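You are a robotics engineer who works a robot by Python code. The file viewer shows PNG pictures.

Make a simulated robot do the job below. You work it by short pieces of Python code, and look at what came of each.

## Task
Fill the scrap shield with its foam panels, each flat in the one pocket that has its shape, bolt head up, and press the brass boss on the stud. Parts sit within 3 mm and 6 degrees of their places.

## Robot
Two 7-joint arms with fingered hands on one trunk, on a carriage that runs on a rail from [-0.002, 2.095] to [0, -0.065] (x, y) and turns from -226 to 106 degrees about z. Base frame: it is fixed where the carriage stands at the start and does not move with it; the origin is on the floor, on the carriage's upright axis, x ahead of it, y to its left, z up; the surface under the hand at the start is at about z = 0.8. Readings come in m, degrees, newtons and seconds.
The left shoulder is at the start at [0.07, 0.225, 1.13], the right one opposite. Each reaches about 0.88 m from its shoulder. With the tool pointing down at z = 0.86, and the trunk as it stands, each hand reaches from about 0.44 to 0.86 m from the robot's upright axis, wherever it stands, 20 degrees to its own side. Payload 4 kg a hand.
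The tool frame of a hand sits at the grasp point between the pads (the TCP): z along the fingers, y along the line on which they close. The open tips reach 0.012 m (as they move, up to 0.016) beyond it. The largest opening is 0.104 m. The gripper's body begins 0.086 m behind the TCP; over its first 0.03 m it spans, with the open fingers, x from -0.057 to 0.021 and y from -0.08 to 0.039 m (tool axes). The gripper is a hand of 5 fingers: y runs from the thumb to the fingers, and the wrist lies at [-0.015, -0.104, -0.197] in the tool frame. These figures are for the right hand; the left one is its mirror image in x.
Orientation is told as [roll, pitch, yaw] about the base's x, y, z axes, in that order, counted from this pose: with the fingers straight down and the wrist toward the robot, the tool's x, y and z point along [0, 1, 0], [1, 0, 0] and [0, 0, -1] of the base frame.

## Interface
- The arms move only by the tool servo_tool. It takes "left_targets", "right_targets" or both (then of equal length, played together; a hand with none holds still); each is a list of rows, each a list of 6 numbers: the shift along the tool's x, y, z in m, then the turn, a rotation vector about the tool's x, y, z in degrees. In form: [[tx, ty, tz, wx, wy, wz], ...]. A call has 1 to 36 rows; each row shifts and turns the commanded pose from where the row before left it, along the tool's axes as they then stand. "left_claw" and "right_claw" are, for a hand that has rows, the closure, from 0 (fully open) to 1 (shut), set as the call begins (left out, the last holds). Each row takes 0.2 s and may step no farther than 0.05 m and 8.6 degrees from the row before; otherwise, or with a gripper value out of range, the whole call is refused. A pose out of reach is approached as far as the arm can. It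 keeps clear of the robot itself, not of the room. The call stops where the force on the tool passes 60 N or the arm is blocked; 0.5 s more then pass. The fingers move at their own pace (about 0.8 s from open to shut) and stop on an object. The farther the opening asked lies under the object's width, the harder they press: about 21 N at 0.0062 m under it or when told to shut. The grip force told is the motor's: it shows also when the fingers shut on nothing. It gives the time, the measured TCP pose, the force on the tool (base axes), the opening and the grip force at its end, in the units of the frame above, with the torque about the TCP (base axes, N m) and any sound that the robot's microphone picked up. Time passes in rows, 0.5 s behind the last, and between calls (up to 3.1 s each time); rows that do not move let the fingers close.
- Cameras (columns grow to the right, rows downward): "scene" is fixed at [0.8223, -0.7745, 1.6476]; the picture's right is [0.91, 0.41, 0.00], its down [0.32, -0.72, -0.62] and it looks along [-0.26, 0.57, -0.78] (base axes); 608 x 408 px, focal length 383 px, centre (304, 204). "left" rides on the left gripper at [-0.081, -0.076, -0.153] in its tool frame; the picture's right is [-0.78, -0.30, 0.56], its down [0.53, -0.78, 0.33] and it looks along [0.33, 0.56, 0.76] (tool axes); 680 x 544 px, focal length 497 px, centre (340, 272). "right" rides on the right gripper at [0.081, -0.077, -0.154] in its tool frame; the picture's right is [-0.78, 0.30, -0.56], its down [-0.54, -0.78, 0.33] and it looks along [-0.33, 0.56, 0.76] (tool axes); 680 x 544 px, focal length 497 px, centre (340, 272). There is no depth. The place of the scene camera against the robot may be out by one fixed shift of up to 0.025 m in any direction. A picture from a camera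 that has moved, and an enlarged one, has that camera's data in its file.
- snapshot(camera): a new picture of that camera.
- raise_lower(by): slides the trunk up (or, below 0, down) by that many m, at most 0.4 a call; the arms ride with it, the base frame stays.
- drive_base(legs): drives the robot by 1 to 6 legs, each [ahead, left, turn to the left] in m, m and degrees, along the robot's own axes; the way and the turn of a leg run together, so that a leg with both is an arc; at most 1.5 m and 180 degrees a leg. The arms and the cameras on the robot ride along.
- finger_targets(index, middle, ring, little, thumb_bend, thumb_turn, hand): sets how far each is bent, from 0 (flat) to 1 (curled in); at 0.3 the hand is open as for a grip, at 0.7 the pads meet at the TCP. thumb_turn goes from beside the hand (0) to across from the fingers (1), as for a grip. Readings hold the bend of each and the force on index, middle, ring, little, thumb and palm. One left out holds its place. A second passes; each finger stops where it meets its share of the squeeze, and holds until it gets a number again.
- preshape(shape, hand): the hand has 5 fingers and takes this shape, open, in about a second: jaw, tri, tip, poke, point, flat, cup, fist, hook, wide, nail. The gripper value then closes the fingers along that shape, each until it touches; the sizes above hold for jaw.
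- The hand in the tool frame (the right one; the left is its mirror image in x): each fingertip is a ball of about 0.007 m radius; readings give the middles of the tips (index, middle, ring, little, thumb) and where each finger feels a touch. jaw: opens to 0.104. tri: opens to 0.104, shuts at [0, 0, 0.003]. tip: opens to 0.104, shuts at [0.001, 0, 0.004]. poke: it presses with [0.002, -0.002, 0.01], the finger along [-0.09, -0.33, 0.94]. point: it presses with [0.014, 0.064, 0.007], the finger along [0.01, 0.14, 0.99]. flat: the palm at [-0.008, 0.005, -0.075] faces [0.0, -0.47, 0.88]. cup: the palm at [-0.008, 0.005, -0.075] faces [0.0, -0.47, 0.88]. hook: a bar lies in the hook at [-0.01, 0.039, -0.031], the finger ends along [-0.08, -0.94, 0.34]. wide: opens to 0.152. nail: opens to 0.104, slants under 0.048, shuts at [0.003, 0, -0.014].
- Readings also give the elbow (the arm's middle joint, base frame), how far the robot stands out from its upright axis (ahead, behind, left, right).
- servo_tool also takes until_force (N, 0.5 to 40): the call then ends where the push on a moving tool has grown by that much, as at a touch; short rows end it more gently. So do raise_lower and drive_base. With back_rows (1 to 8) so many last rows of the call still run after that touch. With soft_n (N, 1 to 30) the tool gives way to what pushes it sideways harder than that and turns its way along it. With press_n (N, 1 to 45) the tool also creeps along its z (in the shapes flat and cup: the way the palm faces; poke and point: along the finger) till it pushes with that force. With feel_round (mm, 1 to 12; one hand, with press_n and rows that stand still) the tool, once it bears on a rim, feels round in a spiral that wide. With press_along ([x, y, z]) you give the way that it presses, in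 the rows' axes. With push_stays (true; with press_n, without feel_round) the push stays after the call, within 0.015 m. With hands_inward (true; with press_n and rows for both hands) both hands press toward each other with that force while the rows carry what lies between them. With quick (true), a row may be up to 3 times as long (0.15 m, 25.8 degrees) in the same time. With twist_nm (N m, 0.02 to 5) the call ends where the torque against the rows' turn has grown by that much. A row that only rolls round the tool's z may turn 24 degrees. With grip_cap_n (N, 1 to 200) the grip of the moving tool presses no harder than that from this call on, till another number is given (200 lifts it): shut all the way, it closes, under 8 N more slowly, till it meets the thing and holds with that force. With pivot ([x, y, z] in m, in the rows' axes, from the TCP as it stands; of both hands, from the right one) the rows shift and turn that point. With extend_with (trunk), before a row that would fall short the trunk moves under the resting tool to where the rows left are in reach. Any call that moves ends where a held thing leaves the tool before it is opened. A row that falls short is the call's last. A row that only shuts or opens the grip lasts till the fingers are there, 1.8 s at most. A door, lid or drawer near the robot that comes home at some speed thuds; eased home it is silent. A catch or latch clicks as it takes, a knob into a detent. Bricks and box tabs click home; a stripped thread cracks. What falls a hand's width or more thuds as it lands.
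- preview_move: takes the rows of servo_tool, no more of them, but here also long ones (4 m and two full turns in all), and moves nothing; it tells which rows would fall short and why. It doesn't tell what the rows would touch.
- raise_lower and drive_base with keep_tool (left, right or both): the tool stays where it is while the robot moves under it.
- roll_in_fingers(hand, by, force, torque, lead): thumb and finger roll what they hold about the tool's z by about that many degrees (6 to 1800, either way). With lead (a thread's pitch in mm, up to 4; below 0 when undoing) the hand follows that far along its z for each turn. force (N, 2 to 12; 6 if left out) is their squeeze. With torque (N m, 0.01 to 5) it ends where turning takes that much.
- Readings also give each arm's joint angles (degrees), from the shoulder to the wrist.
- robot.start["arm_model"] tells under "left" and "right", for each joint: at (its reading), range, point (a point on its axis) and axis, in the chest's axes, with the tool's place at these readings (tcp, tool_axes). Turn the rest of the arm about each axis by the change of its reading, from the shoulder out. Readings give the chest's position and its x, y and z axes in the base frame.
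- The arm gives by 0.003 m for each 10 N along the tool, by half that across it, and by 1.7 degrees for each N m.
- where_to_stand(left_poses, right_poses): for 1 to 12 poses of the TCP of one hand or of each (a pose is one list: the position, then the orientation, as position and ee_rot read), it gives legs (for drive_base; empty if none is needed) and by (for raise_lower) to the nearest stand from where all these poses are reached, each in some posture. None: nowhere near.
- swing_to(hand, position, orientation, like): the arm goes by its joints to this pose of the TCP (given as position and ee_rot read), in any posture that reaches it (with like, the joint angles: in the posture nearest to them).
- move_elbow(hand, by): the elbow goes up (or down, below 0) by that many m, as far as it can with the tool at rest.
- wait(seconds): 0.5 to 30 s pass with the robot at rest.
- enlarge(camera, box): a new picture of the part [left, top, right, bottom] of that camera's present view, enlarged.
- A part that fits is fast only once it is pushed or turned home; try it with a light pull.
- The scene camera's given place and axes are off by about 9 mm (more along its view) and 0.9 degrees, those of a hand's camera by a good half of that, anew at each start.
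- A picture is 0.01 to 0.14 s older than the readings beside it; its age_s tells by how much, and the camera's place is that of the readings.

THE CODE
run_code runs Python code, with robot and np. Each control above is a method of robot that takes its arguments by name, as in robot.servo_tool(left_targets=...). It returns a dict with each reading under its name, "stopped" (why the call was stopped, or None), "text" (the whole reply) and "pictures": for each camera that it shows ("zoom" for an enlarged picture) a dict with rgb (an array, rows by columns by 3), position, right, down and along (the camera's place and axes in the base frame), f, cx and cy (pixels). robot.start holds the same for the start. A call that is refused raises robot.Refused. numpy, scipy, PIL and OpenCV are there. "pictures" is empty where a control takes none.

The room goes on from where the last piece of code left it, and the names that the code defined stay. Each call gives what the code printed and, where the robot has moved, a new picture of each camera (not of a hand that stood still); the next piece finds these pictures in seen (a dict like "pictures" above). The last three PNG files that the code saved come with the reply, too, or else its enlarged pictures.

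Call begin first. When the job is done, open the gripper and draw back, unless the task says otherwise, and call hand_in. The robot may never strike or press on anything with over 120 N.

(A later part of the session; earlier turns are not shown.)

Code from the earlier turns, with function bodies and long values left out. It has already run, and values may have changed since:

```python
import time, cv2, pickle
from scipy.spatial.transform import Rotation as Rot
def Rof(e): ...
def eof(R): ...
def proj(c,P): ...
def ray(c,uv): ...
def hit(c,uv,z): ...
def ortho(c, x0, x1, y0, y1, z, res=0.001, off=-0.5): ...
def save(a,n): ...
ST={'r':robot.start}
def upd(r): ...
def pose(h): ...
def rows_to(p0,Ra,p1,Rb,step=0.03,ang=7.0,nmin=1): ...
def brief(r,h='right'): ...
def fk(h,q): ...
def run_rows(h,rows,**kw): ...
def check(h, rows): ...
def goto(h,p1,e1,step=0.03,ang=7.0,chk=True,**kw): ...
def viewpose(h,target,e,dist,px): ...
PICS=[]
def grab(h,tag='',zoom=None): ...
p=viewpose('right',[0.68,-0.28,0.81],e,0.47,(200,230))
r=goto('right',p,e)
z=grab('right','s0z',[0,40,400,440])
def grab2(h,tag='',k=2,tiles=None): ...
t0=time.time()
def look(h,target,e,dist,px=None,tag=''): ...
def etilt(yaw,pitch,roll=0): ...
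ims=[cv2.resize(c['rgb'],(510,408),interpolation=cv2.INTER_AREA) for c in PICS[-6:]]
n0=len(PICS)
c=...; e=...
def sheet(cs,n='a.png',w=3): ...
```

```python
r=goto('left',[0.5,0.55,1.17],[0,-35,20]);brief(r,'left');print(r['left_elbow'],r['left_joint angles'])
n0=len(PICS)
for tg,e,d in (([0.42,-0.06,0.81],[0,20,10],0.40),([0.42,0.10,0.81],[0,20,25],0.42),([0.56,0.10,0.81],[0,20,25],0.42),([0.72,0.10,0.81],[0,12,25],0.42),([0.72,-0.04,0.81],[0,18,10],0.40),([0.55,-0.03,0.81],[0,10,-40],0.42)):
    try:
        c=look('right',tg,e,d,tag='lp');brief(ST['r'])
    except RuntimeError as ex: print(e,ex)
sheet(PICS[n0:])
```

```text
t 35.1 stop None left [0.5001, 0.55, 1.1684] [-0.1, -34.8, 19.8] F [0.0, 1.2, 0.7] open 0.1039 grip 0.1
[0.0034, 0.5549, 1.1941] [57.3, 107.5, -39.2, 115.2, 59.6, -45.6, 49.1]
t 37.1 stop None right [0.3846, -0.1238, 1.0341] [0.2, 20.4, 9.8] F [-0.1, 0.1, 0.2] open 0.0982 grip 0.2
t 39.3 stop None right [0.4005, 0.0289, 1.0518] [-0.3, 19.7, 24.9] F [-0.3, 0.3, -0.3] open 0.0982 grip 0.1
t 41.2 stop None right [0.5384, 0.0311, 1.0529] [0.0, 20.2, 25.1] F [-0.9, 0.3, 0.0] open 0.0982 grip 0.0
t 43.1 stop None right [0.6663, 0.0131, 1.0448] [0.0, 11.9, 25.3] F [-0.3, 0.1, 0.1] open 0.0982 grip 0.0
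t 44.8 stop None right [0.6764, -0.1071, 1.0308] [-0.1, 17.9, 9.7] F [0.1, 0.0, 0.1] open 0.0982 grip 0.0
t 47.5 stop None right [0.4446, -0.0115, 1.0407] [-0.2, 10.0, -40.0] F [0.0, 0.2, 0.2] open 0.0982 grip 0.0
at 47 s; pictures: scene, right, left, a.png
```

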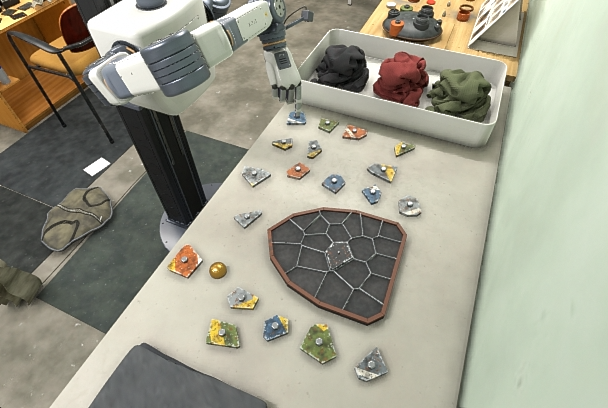

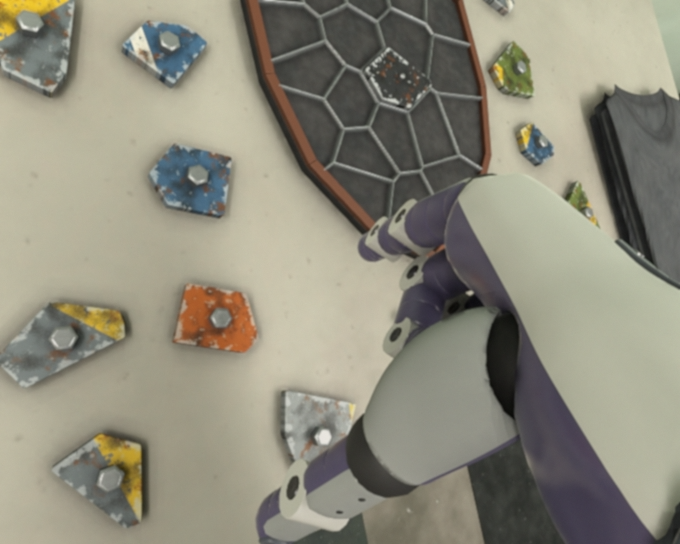

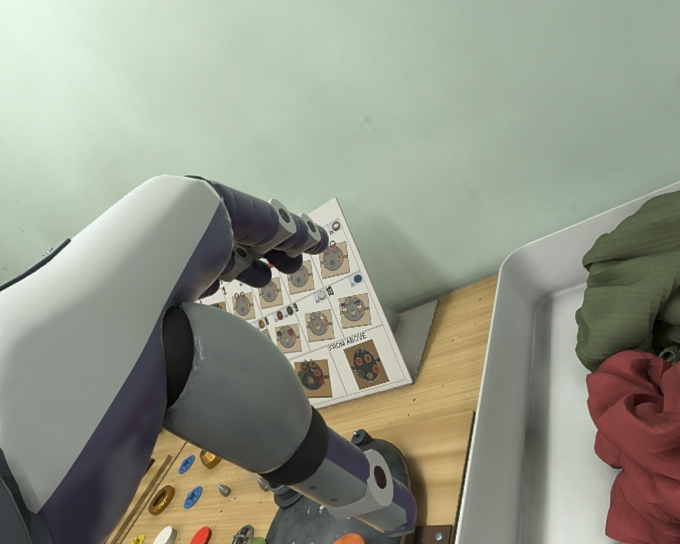

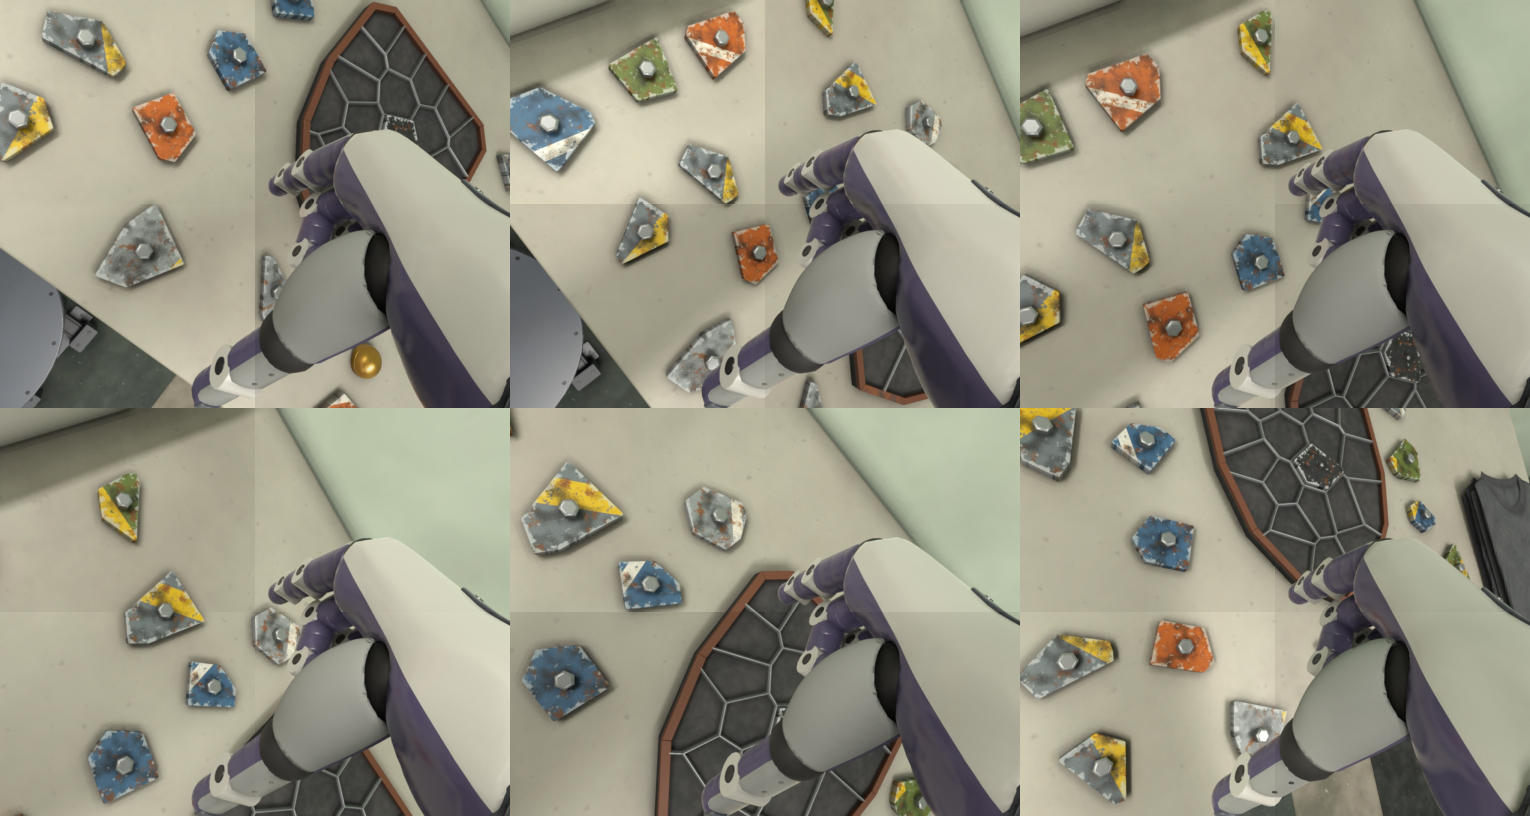

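```python
V=[c for c in PICS if c['rgb'].shape[0]==1088]
print(len(V))
handpoly=np.array([[350,235],[385,195],[455,172],[520,165],[680,255],[680,544],[248,544],[250,495],[285,455],[345,420],[378,360],[380,320],[398,268],[362,268]])
HM=np.full((1088,1360),255,np.uint8);cv2.fillPoly(HM,[handpoly*2],0);HM=cv2.erode(HM,np.ones((15,15),np.uint8))
HM[540:548]=0;HM[:,676:684]=0
X0,X1,Y0,Y1,RES=0.30,0.92,-0.65,0.25,0.0004
sift=cv2.SIFT_create(contrastThreshold=0.02)
FE=[]
for c in V:
    o=ortho(c,X0,X1,Y0,Y1,0.81,RES)
    m=ortho(dict(c,rgb=HM),X0,X1,Y0,Y1,0.81,RES);m=cv2.erode((m>250).astype(np.uint8)*255,np.ones((9,9),np.uint8))
    k,d=sift.detectAndCompute(cv2.cvtColor(o,cv2.COLOR_RGB2GRAY),m)
    pt=np.array([q.pt for q in k]);P=np.stack([X1-pt[:,1]*RES,Y1-pt[:,0]*RES,np.full(len(pt),0.81)],1)
    FE.append(dict(P=P,uv=proj(c,P),d=d,ang=np.array([q.angle for q in k]),sz=np.array([q.size for q in k])))
print([len(f['P']) for f in FE])
from scipy.spatial.distance import cdist
M=[]
for i in range(len(V)):
    for j in range(i+1,len(V)):
        a,b=FE[i],FE[j]
        D=cdist(a['d'],b['d']);G=cdist(a['P'],b['P'])
        da=np.abs((a['ang'][:,None]-b['ang'][None]+180)%360-180)
        D2=np.where((G<0.025)&(da<20),D,1e4)
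        for ia in range(len(D2)):
            o=np.argpartition(D2[ia],2)[:2];o=o[np.argsort(D2[ia,o])]
            if D2[ia,o[0]]<200 and D2[ia,o[0]]<0.7*D2[ia,o[1]] and a['sz'][ia]<25 and np.argmin(D2[:,o[0]])==ia: M.append((i,j,ia,o[0]))
print(len(M))
import collections
print(collections.Counter((m[0],m[1]) for m in M))
```

```text
18
[914, 759, 1125, 1247, 964, 984, 1125, 1022, 991, 1111, 1167, 917, 1401, 1841, 1518, 966, 1181, 2121]
13031
Counter({(7, 8): 515, (14, 17): 503, (13, 14): 499, (12, 17): 489, (2, 4): 456, (6, 9): 400, (15, 16): 366, (0, 4): 357, (6, 10): 338, (0, 2): 332, (2, 3): 317, (0, 5): 291, (13, 17): 283, (12, 14): 276, (0, 1): 272, (12, 13): 272, (6, 7): 265, (1, 4): 258, (1, 2): 257, (7, 10): 256, (6, 8): 247, (0, 3): 236, (4, 5): 224, (1, 5): 223, (14, 15): 215, (15, 17): 215, (2, 5): 207, (3, 4): 206, (8, 10): 190, (9, 10): 186, (8, 9): 174, (3, 5): 167, (16, 17): 165, (1, 3): 158, (7, 9): 154, (2, 17): 129, (2, 11): 122, (3, 9): 116, (11, 12): 115, (11, 17): 102, (5, 9): 98, (13, 15): 96, (3, 17): 94, (1, 17): 89, (14, 16): 88, (3, 11): 87, (0, 17): 85, (4, 17): 78, (1, 11): 75, (5, 17): 75, (13, 16): 66, (2, 10): 65, (2, 12): 63, (4, 12): 62, (5, 6): 61, (10, 11): 61, (0, 11): 60, (3, 10): 55, (9, 11): 55, (2, 9): 54, (3, 6): 51, (1, 12): 50, (12, 16): 50, (0, 9): 48, (5, 10): 46, (12, 15): 44, (3, 8): 43, (4, 10): 42, (5, 11): 42, (6, 11): 42, (4, 11): 37, (5, 8): 37, (5, 12): 36, (5, 16): 35, (0, 12): 34, (3, 16): 27, (2, 6): 26, (4, 9): 26, (3, 7): 22, (3, 12): 22, (5, 7): 21, (9, 17): 21, (11, 14): 21, (0, 10): 20, (2, 16): 18, (1, 9): 17, (0, 6): 16, (0, 16): 14, (1, 10): 12, (4, 16): 12, (1, 16): 11, (8, 11): 10, (10, 17): 10, (11, 13): 10, (3, 15): 7, (6, 17): 7, (5, 15): 6, (1, 6): 5, (8, 17): 5, (0, 15): 2, (0, 8): 1, (3, 14): 1, (4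, 6): 1, (7, 11): 1, (7, 17): 1, (10, 12): 1})
at 47 s; pictures: none, as the robot has not moved
```

```python
from scipy.optimize import least_squares
Mi=np.array(M)
def camRt(c): return np.stack([c['right'],c['down'],c['along']],1),np.array(c['position'])
def orthon(R):
    u,s,vt=np.linalg.svd(R);return u@vt
CR=np.array([orthon(camRt(c)[0]) for c in V]);CT=np.array([c['position'] for c in V])
def nrm(c,uv): return np.stack([(uv[...,0]-c['cx'])/c['f'],(uv[...,1]-c['cy'])/c['f'],np.ones(uv.shape[:-1])],-1)
NA=np.array([nrm(V[i],FE[i]['uv'][a]) for i,j,a,b in M]);NB=np.array([nrm(V[j],FE[j]['uv'][b]) for i,j,a,b in M])
def cams(x):
    dR=Rot.from_rotvec(x[:3]).as_matrix();pv=x[8:].reshape(-1,6)
    R=Rot.from_rotvec(pv[:,:3]).as_matrix()@CR@dR
    T=CT+CR@x[3:6]+pv[:,3:]
    return R,T
def rays(x):
    R,T=cams(x)
    def u(N):
        N=N.copy();r2=(N[:,:2]**2).sum(1,keepdims=True);N[:,:2]*=(1+x[6]+x[7]*r2);return N
    a=np.einsum('nij,nj->ni',R[Mi[:,0]],u(NA));b=np.einsum('nij,nj->ni',R[Mi[:,1]],u(NB))
    return T[Mi[:,0]],a,T[Mi[:,1]],b
def epi(x):
    ta,a,tb,b=rays(x);n=np.cross(a,b);n/=np.linalg.norm(n,axis=1,keepdims=True)
    return ((ta-tb)*n).sum(1)
def tri(x):
    ta,a,tb,b=rays(x);n=np.cross(a,b);n2=(n*n).sum(1)
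    s=(np.cross(tb-ta,b)*n).sum(1)/n2;t=(np.cross(tb-ta,a)*n).sum(1)/n2
    return (ta+s[:,None]*a+tb+t[:,None]*b)/2
def fit(x0,sr,st,sf,fs=0.0003,w=None):
    def res(x):
        e=epi(x)/fs
        if w is not None: e=e[w]
        e=np.sign(e)*np.sqrt(np.log1p(e*e))*0.3
        pv=x[8:].reshape(-1,6)
        return np.concatenate([e,x[:3]/0.02,x[3:6]/0.01,x[6:8]/sf,(pv[:,:3]/sr).ravel(),(pv[:,3:]/st).ravel()])
    return least_squares(res,x0,x_scale=0.001,max_nfev=40)
x=np.zeros(8+6*len(V))
print('before',np.median(np.abs(epi(x))))
s=fit(x,1e-5,1e-6,1e-5,0.002);x=s.x;print(np.degrees(x[:3]),x[3:8],np.median(np.abs(epi(x))))
s=fit(x,np.radians(0.08),0.0003,1e-5);x=s.x;print(np.degrees(x[:3]),x[3:8],np.median(np.abs(epi(x))))
pv=x[8:].reshape(-1,6);print(np.degrees(pv[:,:3]).std(0),pv[:,3:].std(0))
xA=x.copy()
s=fit(x,np.radians(0.08),0.0003,0.02);x=s.x;print(np.degrees(x[:3]),x[3:8],np.median(np.abs(epi(x))))
pv=x[8:].reshape(-1,6);print(np.degrees(pv[:,:3]).std(0),pv[:,3:].std(0))
xB=x.copy()
import matplotlib;matplotlib.use('Agg');import matplotlib.pyplot as plt
P=tri(xA);ok=np.abs(epi(xA))<0.0003
fig,ax=plt.subplots(2,1,figsize=(14,12));sc=ax[0].scatter(-P[ok,1],P[ok,0],c=P[ok,2],s=4,vmin=0.795,vmax=0.83,cmap='jet');plt.colorbar(sc);ax[0].axis('equal');ax[1].hist(P[ok,2],bins=np.arange(0.79,0.84,0.00025));plt.savefig('a.png')
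```

```text
before 0.0012619057543508984
[-0.27309952 -0.0268876  -0.09495144] [ 1.08527706e-03  7.60031446e-04 -7.24374756e-03 -7.63376130e-08
  1.06184414e-08] 0.000589923632924302
[-0.35629639 -0.05113581 -0.10864416] [ 1.52668627e-03  2.64923518e-04 -7.39214722e-03 -9.47971288e-09
  1.42187570e-07] 6.0959399308273265e-05
[0.05148486 0.05220988 0.06740259] [0.00019142 0.00014465 0.00023604]
[-0.36399291 -0.04610021 -0.11336046] [ 0.00151728  0.00016418 -0.00712186  0.0007891   0.00130267] 6.117696365391136e-05
[0.05198744 0.05330697 0.06712061] [0.0001859  0.00014333 0.00022847]
Traceback (most recent call last):
  File "code10", line 45, in <module>
    import matplotlib;matplotlib.use('Agg');import matplotlib.pyplot as plt
    ^^^^^^^^^^^^^^^^^
ModuleNotFoundError: No module named 'matplotlib'
at 47 s; pictures: none, as the robot has not moved
```

```python
P=tri(xA);ok=np.abs(epi(xA))<0.0002
ta,a,tb,b=rays(xA);cosang=(a*b).sum(1)/np.linalg.norm(a,axis=1)/np.linalg.norm(b,axis=1);ok&=cosang<np.cos(np.radians(14))
insh=(P[:,0]>0.52)&(P[:,0]<0.85)&(P[:,1]<-0.14)&(P[:,1]>-0.41)
for nm,m in(('shield',ok&insh),('rest',ok&~insh)):
    hh,ee=np.histogram(P[m,2],bins=np.arange(0.79,0.84,0.0005));print(nm,[(round(e,4),int(n)) for e,n in zip(ee,hh) if n>3])
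CAL=dict(dR=Rot.from_rotvec(xA[:3]).as_matrix(),dt=xA[3:6].copy())
def corr(c):
    R,T=camRt(c);R=orthon(R);T=T+R@CAL['dt'];R=R@CAL['dR']
    return dict(c,position=T,right=R[:,0],down=R[:,1],along=R[:,2])
Rr,Tr=cams(xA)
VC=[dict(c,position=Tr[i],right=Rr[i][:,0],down=Rr[i][:,1],along=Rr[i][:,2]) for i,c in enumerate(V)]
im=np.zeros((620,900,3),np.uint8)
for p in P[ok]:
    col=cv2.applyColorMap(np.uint8([[np.clip((p[2]-0.795)/0.035,0,1)*255]]),cv2.COLORMAP_JET)[0,0][::-1]
    cv2.circle(im,(int((Y1-p[1])*1000),int((X1-p[0])*1000)),1,[int(v) for v in col],-1)
save(im,'a.png')
```

```text
shield [(np.float64(0.8115), 4), (np.float64(0.8125), 11), (np.float64(0.813), 9), (np.float64(0.8135), 10), (np.float64(0.814), 8), (np.float64(0.8145), 7), (np.float64(0.815), 5), (np.float64(0.8155), 6), (np.float64(0.816), 8), (np.float64(0.8165), 14), (np.float64(0.817), 21), (np.float64(0.8175), 24), (np.float64(0.818), 33), (np.float64(0.8185), 54), (np.float64(0.819), 78), (np.float64(0.8195), 63), (np.float64(0.82), 34), (np.float64(0.8205), 12), (np.float64(0.821), 6), (np.float64(0.822), 6), (np.float64(0.823), 4), (np.float64(0.8235), 52), (np.float64(0.824), 595), (np.float64(0.8245), 1221), (np.float64(0.825), 89), (np.float64(0.8255), 6)]
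rest [(np.float64(0.8), 7), (np.float64(0.8005), 30), (np.float64(0.801), 17), (np.float64(0.809), 5), (np.float64(0.8095), 10), (np.float64(0.81), 27), (np.float64(0.8105), 145), (np.float64(0.811), 1363), (np.float64(0.8115), 3973), (np.float64(0.812), 552), (np.float64(0.8125), 77), (np.float64(0.813), 8), (np.float64(0.817), 6), (np.float64(0.8175), 6), (np.float64(0.8185), 9), (np.float64(0.819), 10), (np.float64(0.8195), 9), (np.float64(0.82), 7), (np.float64(0.8205), 6)]
at 47 s; pictures: a.png
```

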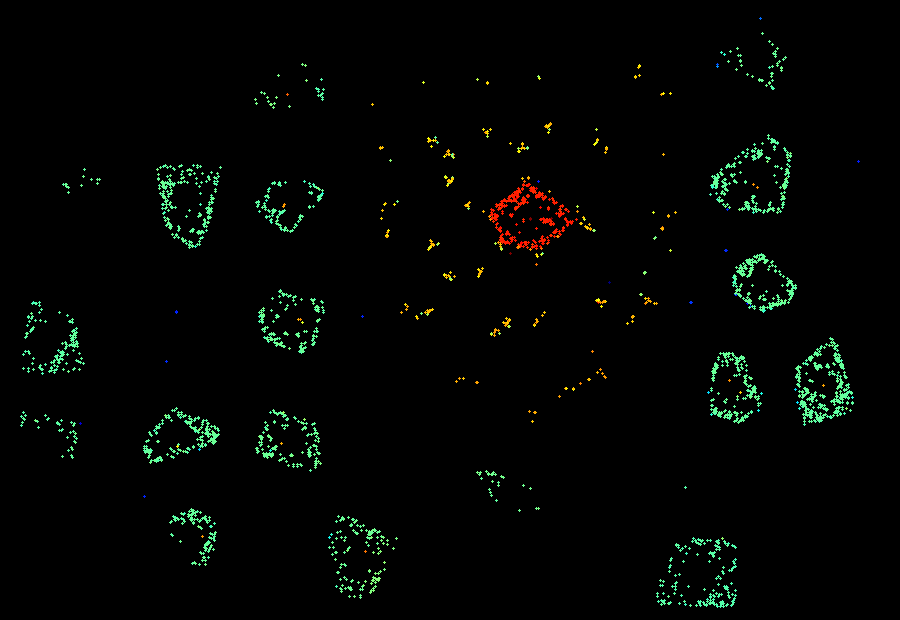

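```python
HM2=np.full((1088,1360),255,np.uint8);cv2.fillPoly(HM2,[handpoly*2],0);HM2=cv2.erode(HM2,np.ones((11,11),np.uint8));HM2[:3]=0;HM2[-3:]=0;HM2[:,:3]=0;HM2[:,-3:]=0
def stack(cs,x0,x1,y0,y1,z,res,mask=HM2):
    out=[]
    for c in cs:
        o=ortho(c,x0,x1,y0,y1,z,res).astype(np.float32)
        m=ortho(dict(c,rgb=mask),x0,x1,y0,y1,z,res)>250
        o[~m]=np.nan;out.append(o)
    return np.array(out)
import warnings;warnings.filterwarnings('ignore')
SB=(0.50,0.88,-0.44,-0.10);SR=0.00025
st=stack(VC[:6],*SB,0.8193,SR)
shield=np.nan_to_num(np.nanmedian(st,0)).astype(np.uint8)
save(shield,'a.png');print(shield.shape)
```

```text
(1520, 1360, 3)
at 47 s; pictures: a.png
```

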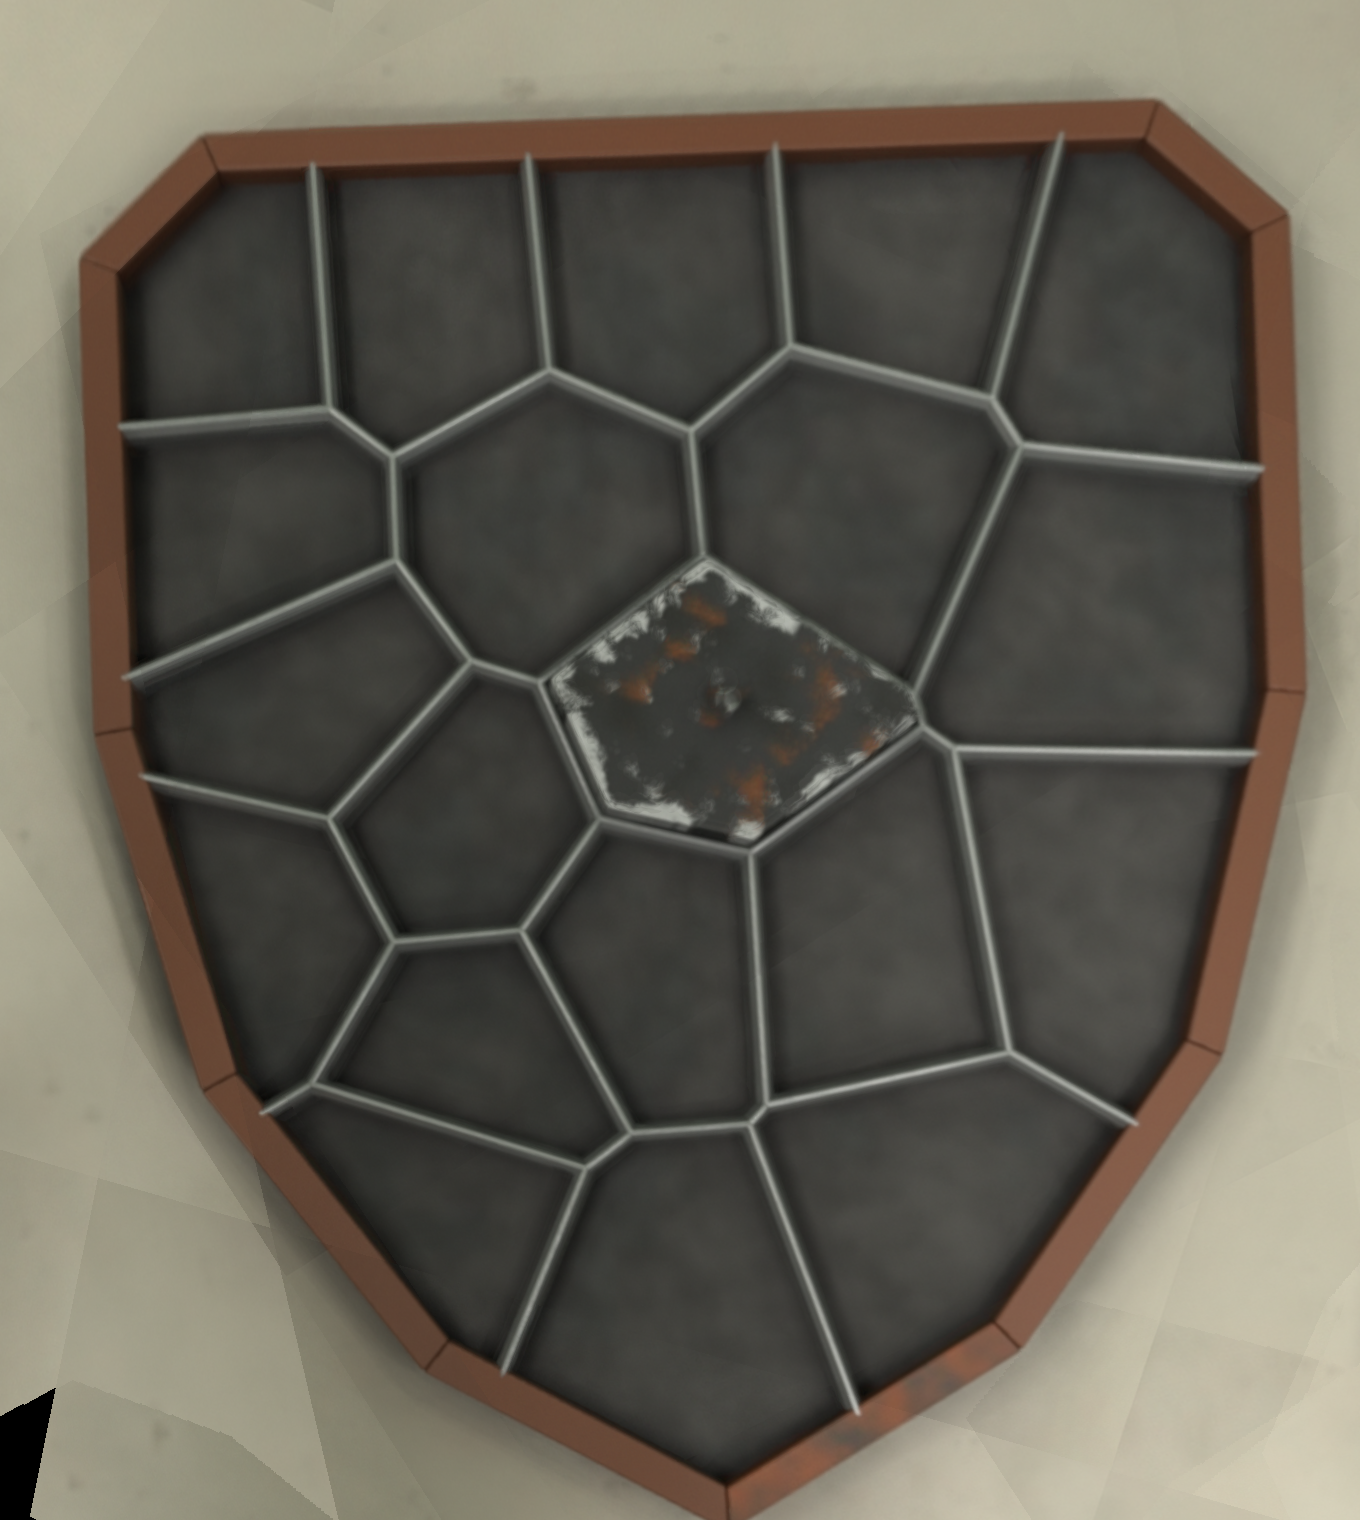

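```python
VX=dict(t1=(313,166),t2=(528,158),t3=(775,149),t4=(1061,140),a=(330,411),b=(394,458),c=(549,372),d=(691,432),e=(791,349),f=(992,401),g=(1020,447),
l1=(123,428),h=(398,562),l2=(130,678),i=(470,662),j=(541,684),k=(705,556),m=(917,693),n=(922,730),o=(954,749),r1=(1259,468),r2=(1253,754),
p=(600,821),q=(752,852),s=(331,820),l3=(145,776),u=(394,942),v=(523,932),w=(316,1084),l4=(265,1110),x=(585,1168),y=(629,1133),z=(751,1125),aa=(767,1106),bb=(1009,1052),r3=(1133,1122),b1=(505,1370),b2=(856,1409),
c1=(217,170),c2=(119,272),c3=(131,729),c4=(234,1073),c5=(447,1340),c6=(727,1486),c7=(996,1322),c8=(1188,1041),c9=(1267,690),c10=(1252,231),c11=(1145,138))
CELL=dict(A='c1 t1 a l1 c2',B='t1 t2 c b a',C='t2 t3 e d c',D='t3 t4 f e',E='t4 c11 c10 r1 g f',F='l1 a b h l2',G='l2 h i s l3 c3',H='l3 s u w l4 c4',I='b c d k j i h',J='d e f g m k',K='g r1 c9 r2 o n m',L='o r2 c8 r3 bb',M='q n o bb aa',N='p q aa z y v',O='i j p v u s',P='u v y x w',Q='l4 w x b1 c5',R='x y z b2 c6 b1',S='z aa bb r3 c7 b2')
def px2w(p): return np.array([SB[1]-p[1]*SR,SB[3]-p[0]*SR])
def area(P): return 0.5*np.sum(P[:,0]*np.roll(P[:,1],-1)-np.roll(P[:,0],-1)*P[:,1])
def centroid(P):
    Q=np.roll(P,-1,0);cr=P[:,0]*Q[:,1]-Q[:,0]*P[:,1];return ((P+Q)*cr[:,None]).sum(0)/(3*cr.sum())
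POCK={};RIM={}
for k,v in CELL.items():
    names=v.split();P=np.array([px2w(VX[n]) for n in names])
    if area(P)<0: P=P[::-1];names=names[::-1]
    POCK[k]=P
    isr=[len(n)>1 and n not in('aa','bb') for n in names]
    RIM[k]=[isr[i] and isr[(i+1)%len(P)] for i in range(len(P))]
    print(k,centroid(P).round(4),round(area(P)*1e6))
PP0=[(0.828,-0.035),(0.752,0.188),(0.725,0.064),(0.725,-0.036),(0.583,0.20),(0.60,-0.04),(0.485,0.20),(0.485,0.07),(0.48,-0.04),(0.375,0.19),(0.385,0.055),(0.365,-0.11),(0.43,-0.263),(0.858,-0.50),(0.74,-0.505),(0.637,-0.51),(0.533,-0.483),(0.535,-0.575),(0.347,-0.455)]
def tilev(i,cen,z=0.8116,half=0.06,res=0.0003,cs=None):
    cs=VC if cs is None else cs
    st=stack(cs,cen[0]-half,cen[0]+half-1e-9,cen[1]-half,cen[1]+half-1e-9,z,res)[:,:int(round(2*half/res)),:int(round(2*half/res))]
    return st
tl=[]
for i,cen in enumerate(PP0):
    st=tilev(i,cen);good=[j for j in range(len(st)) if np.isfinite(st[j,100:300,100:300]).mean()>0.98]
    tilt=[np.degrees(np.arctan2(np.linalg.norm(VC[j]['position'][:2]-cen),VC[j]['position'][2]-0.81)) for j in good]
    print(i,[(j,round(t)) for j,t in zip(good,tilt)])
    o=np.nan_to_num(st[good[int(np.argmin(tilt))]]).astype(np.uint8).copy();cv2.putText(o,str(i),(5,30),0,1,(255,0,0),2);tl.append(o)
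tl.append(tl[0]*0)
save(np.vstack([np.hstack(tl[i:i+4]) for i in range(0,12,4)]),'a.png');save(np.vstack([np.hstack(tl[i:i+4]) for i in range(12,20,4)]),'b.png')
```

```text
A [ 0.8036 -0.1569] 2847
B [ 0.8068 -0.2068] 3540
C [ 0.8111 -0.2655] 3738
D [ 0.8165 -0.3279] 3544
E [ 0.801  -0.3835] 4293
F [ 0.749  -0.1617] 3334
G [ 0.7056 -0.1746] 3278
H [ 0.6473 -0.1681] 2947
I [ 0.7493 -0.2365] 4203
J [ 0.7549 -0.3132] 4483
K [ 0.7268 -0.377 ] 5584
L [ 0.6542 -0.3752] 4840
M [ 0.6467 -0.3187] 4259
N [ 0.6361 -0.2651] 3482
O [ 0.6767 -0.2175] 3043
P [ 0.6178 -0.2192] 2762
Q [ 0.5778 -0.2099] 2764
R [ 0.5534 -0.2711] 5052
S [ 0.5796 -0.3322] 4867
0 [(16, 26)]
1 [(14, 34), (15, 26)]
2 [(13, 42), (15, 18), (16, 18)]
3 [(15, 23), (16, 13), (17, 36)]
4 [(13, 32), (14, 19)]
5 [(12, 32), (14, 23), (15, 15), (16, 5), (17, 25)]
6 [(13, 23)]
7 [(12, 24), (13, 19), (14, 4), (17, 4)]
8 [(12, 18), (13, 25), (14, 18), (17, 17)]
9 [(13, 13)]
10 [(13, 8), (17, 11)]
11 [(12, 9)]
12 [(11, 14)]
13 [(2, 46), (4, 42), (10, 48)]
14 [(2, 42), (6, 27), (9, 22), (10, 40), (11, 51), (17, 58)]
15 [(3, 43), (6, 14), (9, 18), (10, 29), (17, 57)]
16 [(6, 2), (7, 19), (8, 27), (9, 20), (10, 19)]
17 [(3, 49), (6, 13), (7, 26), (8, 36), (9, 29), (10, 16)]
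18 [(7, 9), (8, 22)]
at 47 s; pictures: a.png, b.png
```

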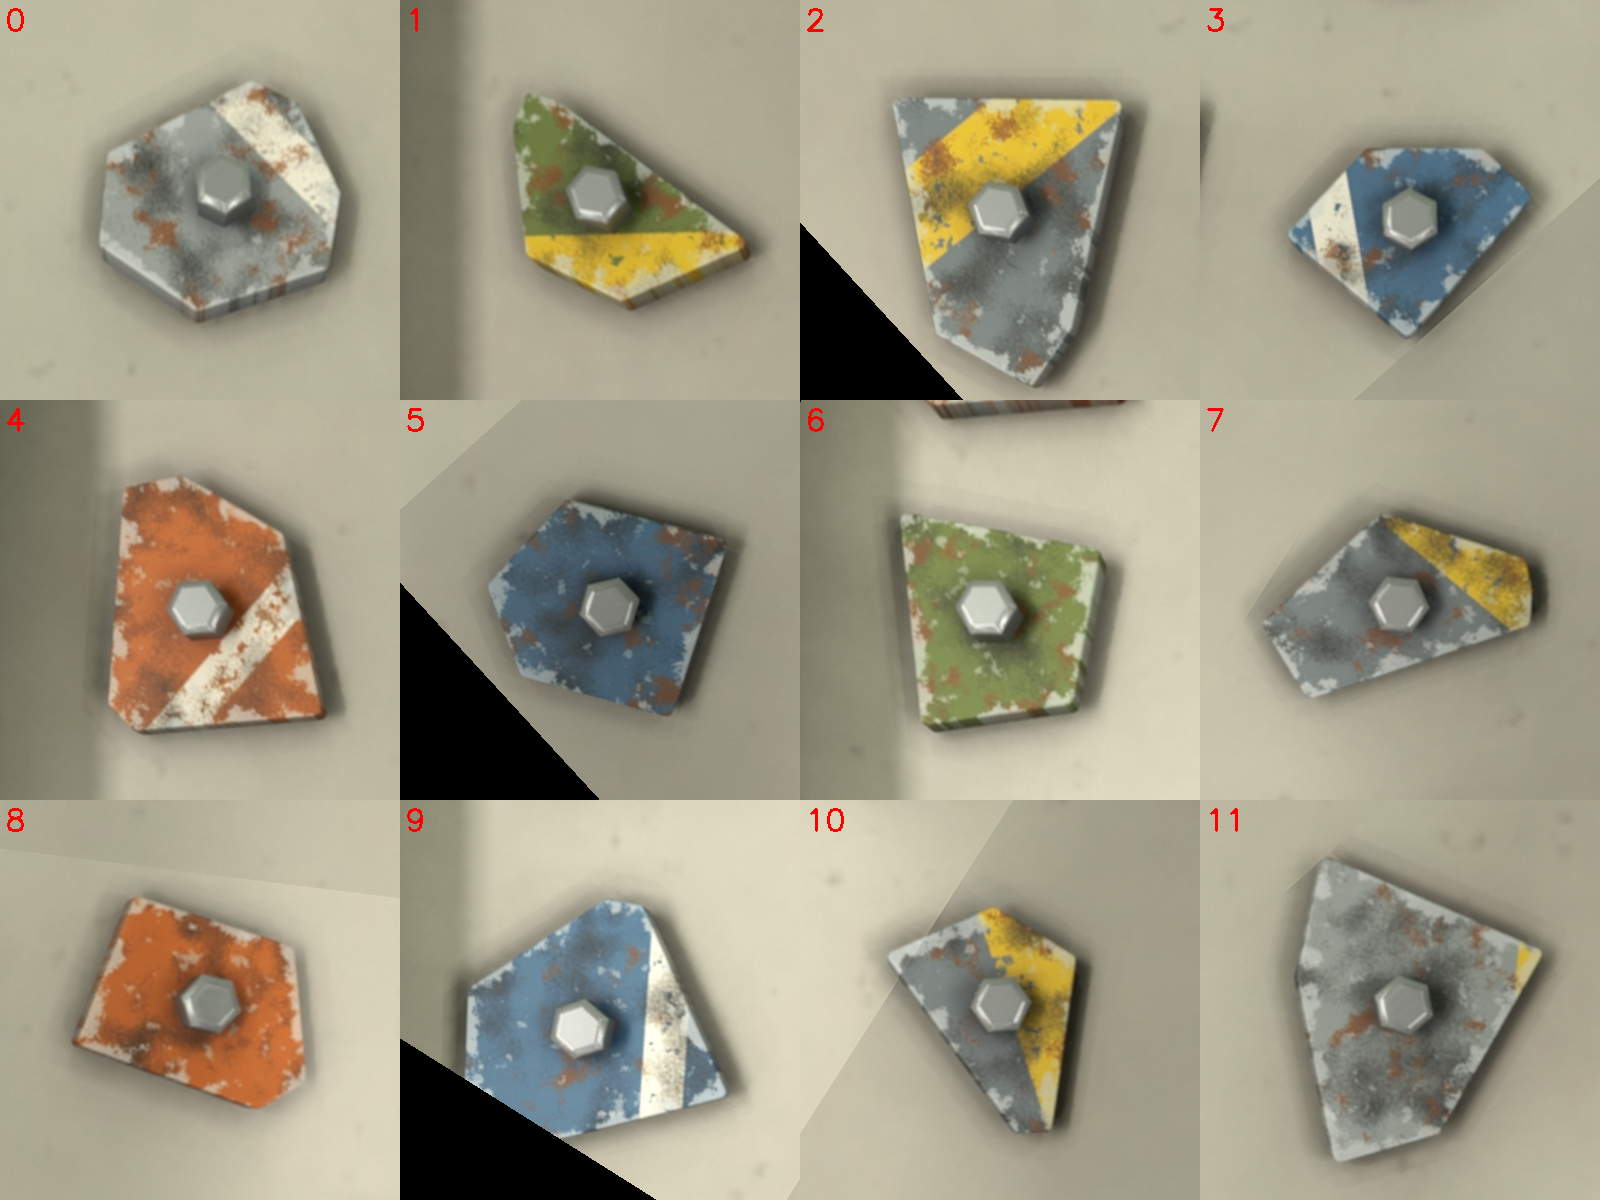

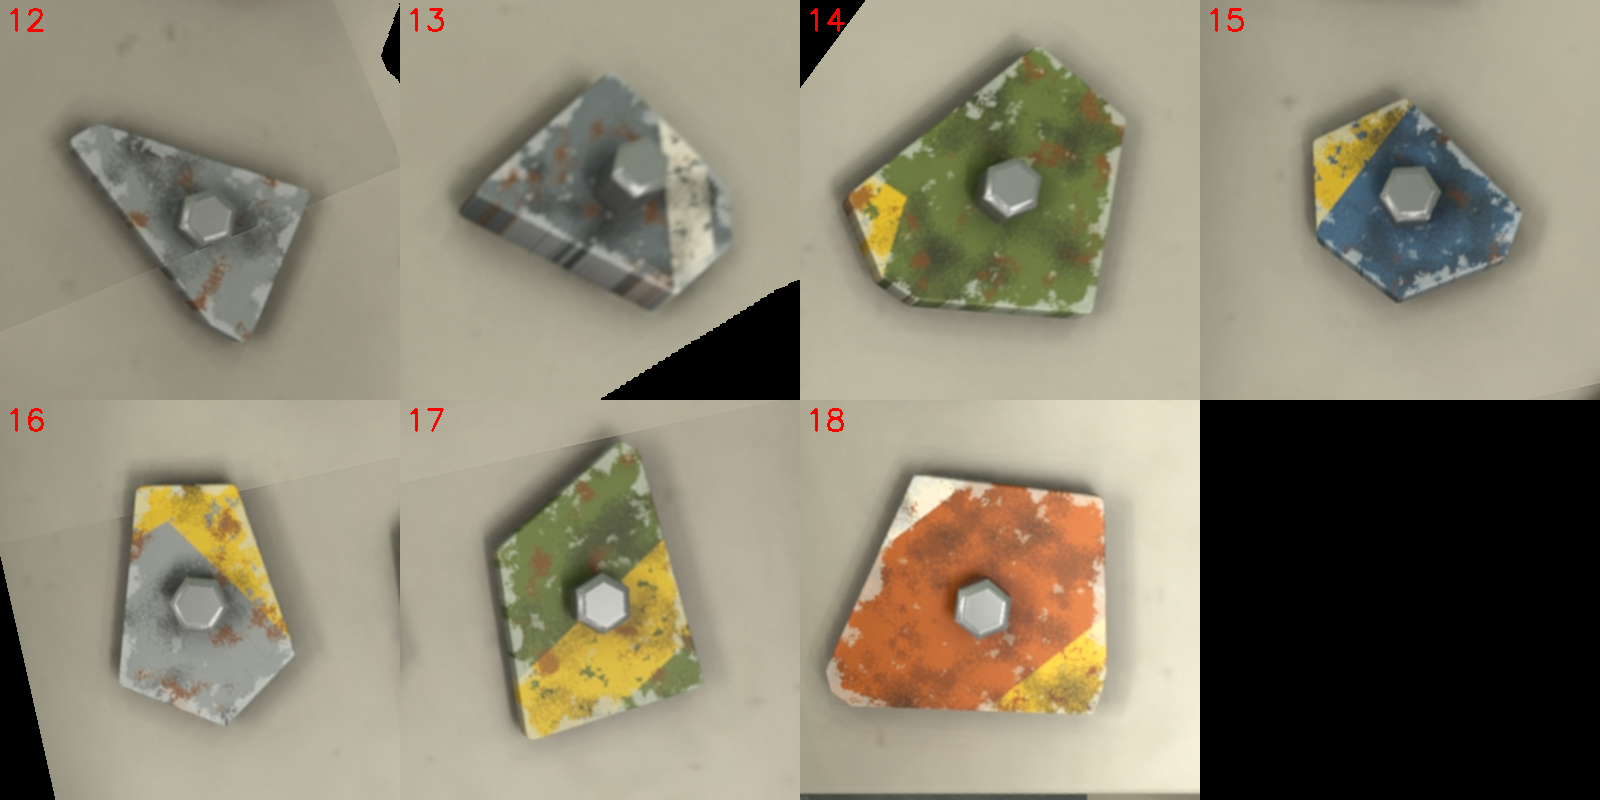

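```python
TR={0:[(108,152),(252,80),(293,100),(339,190),(328,265),(198,305),(100,242)],
1:[(128,93),(146,98),(346,236),(228,293),(127,249),(113,125)],
2:[(94,98),(320,101),(262,325),(230,384),(134,330)],
3:[(165,148),(288,148),(329,193),(207,338),(88,234)],
4:[(125,86),(183,75),(280,137),(320,315),(132,328),(108,300)],
5:[(168,100),(326,138),(273,317),(120,275),(88,182)],
6:[(101,112),(298,150),(270,300),(135,320),(120,313)],
7:[(62,222),(183,113),(325,160),(331,226),(110,298)],
8:[(132,95),(295,143),(305,280),(258,310),(76,240)],
9:[(68,187),(205,98),(245,106),(326,292),(105,352),(66,300)],
10:[(87,157),(194,106),(276,158),(253,332),(213,333)],
11:[(122,54),(342,152),(243,330),(137,363),(98,165)],
12:[(70,135),(102,123),(309,190),(245,343),(208,318)],
13:[(208,70),(326,185),(330,235),(280,283),(75,190)],
14:[(238,44),(326,120),(294,313),(115,293),(85,272),(50,193)],
15:[(208,98),(322,212),(303,260),(200,295),(118,230),(114,140)],
16:[(137,86),(237,84),(294,256),(226,326),(120,283)],
17:[(222,41),(240,52),(305,287),(130,341),(102,150)],
18:[(113,74),(303,95),(305,275),(296,314),(48,305),(26,270)]}
PAN={}
for i,t in TR.items():
    t=np.array(t,float);P=np.stack([PP0[i][0]+0.06-t[:,1]*0.0003,PP0[i][1]+0.06-t[:,0]*0.0003],1)
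    PAN[i]=P if area(P)>0 else P[::-1]
def lines(P):
    E=np.roll(P,-1,0)-P;N=np.stack([E[:,1],-E[:,0]],1);N/=np.linalg.norm(N,axis=1,keepdims=True);return N,(N*P).sum(1)
def clip(P,n,d):
    out=[]
    for a,b in zip(P,np.roll(P,-1,0)):
        da,db=a@n-d,b@n-d
        if da<=0: out.append(a)
        if da*db<0: out.append(a+(b-a)*da/(da-db))
    return np.array(out)
def inset(P,d):
    N,D=lines(P);c=centroid(P);Q=c+np.array([[-1,-1],[1,-1],[1,1],[-1,1.]])*0.2
    d=np.broadcast_to(d,len(P))
    for n,dd,e in zip(N,D,d): Q=clip(Q,n,dd-e)
    return Q
def R2(a): a=np.radians(a);return np.array([[np.cos(a),-np.sin(a)],[np.sin(a),np.cos(a)]])
def radial(P,th):
    c=centroid(P);N,D=lines(P-c);U=np.stack([np.cos(th),np.sin(th)],1);q=U@N.T
    return np.min(np.where(q>1e-6,D/np.maximum(q,1e-6),9),1)
th=np.radians(np.arange(360.))
keys=list(POCK)
Cst=np.zeros((19,19));Ang=np.zeros((19,19))
for i in range(19):
    ra=radial(PAN[i],th)
    for j,k in enumerate(keys):
        rb=radial(inset(POCK[k],0.003),th)
        e=[np.sqrt(np.mean((np.roll(ra,s)-rb)**2)) for s in range(360)]
        Cst[i,j]=min(e)*1000;Ang[i,j]=(np.argmin(e)+180)%360-180
    o=np.argsort(Cst[i]);print(i,round(area(PAN[i])*1e6),[(keys[j],round(Cst[i,j],2),Ang[i,j]) for j in o[:3]])
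```

```text
0 3394 [('I', np.float64(0.65), np.float64(-169.0)), ('J', np.float64(2.67), np.float64(-42.0)), ('C', np.float64(2.86), np.float64(76.0))]
1 2200 [('H', np.float64(0.76), np.float64(142.0)), ('P', np.float64(3.0), np.float64(-163.0)), ('Q', np.float64(3.42), np.float64(163.0))]
2 3964 [('L', np.float64(0.55), np.float64(0.0)), ('E', np.float64(3.24), np.float64(179.0)), ('S', np.float64(3.87), np.float64(117.0))]
3 2387 [('A', np.float64(0.9), np.float64(45.0)), ('O', np.float64(2.98), np.float64(48.0)), ('B', np.float64(3.47), np.float64(-134.0))]
4 3664 [('E', np.float64(0.65), np.float64(-10.0)), ('L', np.float64(3.17), np.float64(171.0)), ('J', np.float64(3.21), np.float64(61.0))]
5 3112 [('C', np.float64(0.43), np.float64(109.0)), ('I', np.float64(2.9), np.float64(-135.0)), ('D', np.float64(3.02), np.float64(4.0))]
6 2802 [('D', np.float64(0.46), np.float64(-94.0)), ('C', np.float64(2.97), np.float64(10.0)), ('B', np.float64(3.51), np.float64(6.0))]
7 2662 [('G', np.float64(0.37), np.float64(-174.0)), ('H', np.float64(3.26), np.float64(-92.0)), ('N', np.float64(4.13), np.float64(81.0))]
8 2972 [('B', np.float64(0.72), np.float64(-66.0)), ('M', np.float64(3.41), np.float64(118.0)), ('C', np.float64(3.69), np.float64(102.0))]
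9 3930 [('J', np.float64(1.87), np.float64(-49.0)), ('E', np.float64(2.67), np.float64(-121.0)), ('S', np.float64(3.17), np.float64(177.0))]
10 2242 [('P', np.float64(0.63), np.float64(36.0)), ('H', np.float64(2.94), np.float64(-19.0)), ('A', np.float64(3.36), np.float64(144.0))]
11 4104 [('S', np.float64(0.54), np.float64(133.0)), ('R', np.float64(3.38), np.float64(-175.0)), ('J', np.float64(3.88), np.float64(-94.0))]
12 2162 [('Q', np.float64(0.44), np.float64(1.0)), ('H', np.float64(3.55), np.float64(-20.0)), ('P', np.float64(3.93), np.float64(-179.0))]
13 2543 [('F', np.float64(1.07), np.float64(49.0)), ('O', np.float64(3.38), np.float64(-101.0)), ('N', np.float64(3.44), np.float64(-41.0))]
14 4346 [('R', np.float64(0.72), np.float64(-108.0)), ('S', np.float64(3.5), np.float64(-160.0)), ('J', np.float64(4.39), np.float64(88.0))]
15 2383 [('O', np.float64(0.56), np.float64(94.0)), ('A', np.float64(3.17), np.float64(92.0)), ('F', np.float64(3.28), np.float64(-117.0))]
16 2766 [('N', np.float64(0.55), np.float64(-171.0)), ('F', np.float64(3.12), np.float64(-82.0)), ('O', np.float64(3.58), np.float64(-35.0))]
17 3466 [('M', np.float64(0.42), np.float64(-5.0)), ('B', np.float64(3.69), np.float64(170.0)), ('I', np.float64(4.24), np.float64(-68.0))]
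18 4891 [('K', np.float64(0.85), np.float64(1.0)), ('R', np.float64(5.34), np.float64(109.0)), ('S', np.float64(5.85), np.float64(-167.0))]
at 47 s; pictures: none, as the robot has not moved
```

```python
ASG={0:'I',1:'H',2:'L',3:'A',4:'E',5:'C',6:'D',7:'G',8:'B',9:'J',10:'P',11:'S',12:'Q',13:'F',14:'R',15:'O',16:'N',17:'M',18:'K'}
rowsim=[]
for i,vs in((16,[6,7,8,9,10]),(5,[16,12,14,15,17])):
    cen=centroid(PAN[i])
    for z in(0.819,0.821,0.823):
        st=tilev(i,cen,z=z,half=0.015,res=0.000125,cs=[VC[j] for j in vs])
        ims=[np.nan_to_num(s).astype(np.uint8).copy() for s in st]+[np.nan_to_num(np.nanmean(st,0)).astype(np.uint8)]
        for im in ims:
            for g in range(0,240,40): cv2.line(im,(g,0),(g,239),(255,0,0),1);cv2.line(im,(0,g),(239,g),(255,0,0),1)
        rowsim.append(np.hstack(ims))
save(np.vstack(rowsim),'a.png')
def crop(c,P,hw=70,out=400):
    u=proj(c,np.array(P));M=np.array([[2*hw/out,0,u[0]-hw],[0,2*hw/out,u[1]-hw]])
    return cv2.warpAffine(c['rgb'],M,(out,out),flags=cv2.INTER_CUBIC|cv2.WARP_INVERSE_MAP)
save(np.vstack([np.hstack([crop(VC[j],[0.44,-0.447,0.81],100) for j in(7,8,12,0)]),np.hstack([crop(VC[j],[0.704,-0.282,0.825],50) for j in(1,3,5,17)])]),'b.png')
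```

```text
at 47 s; pictures: a.png, b.png
```

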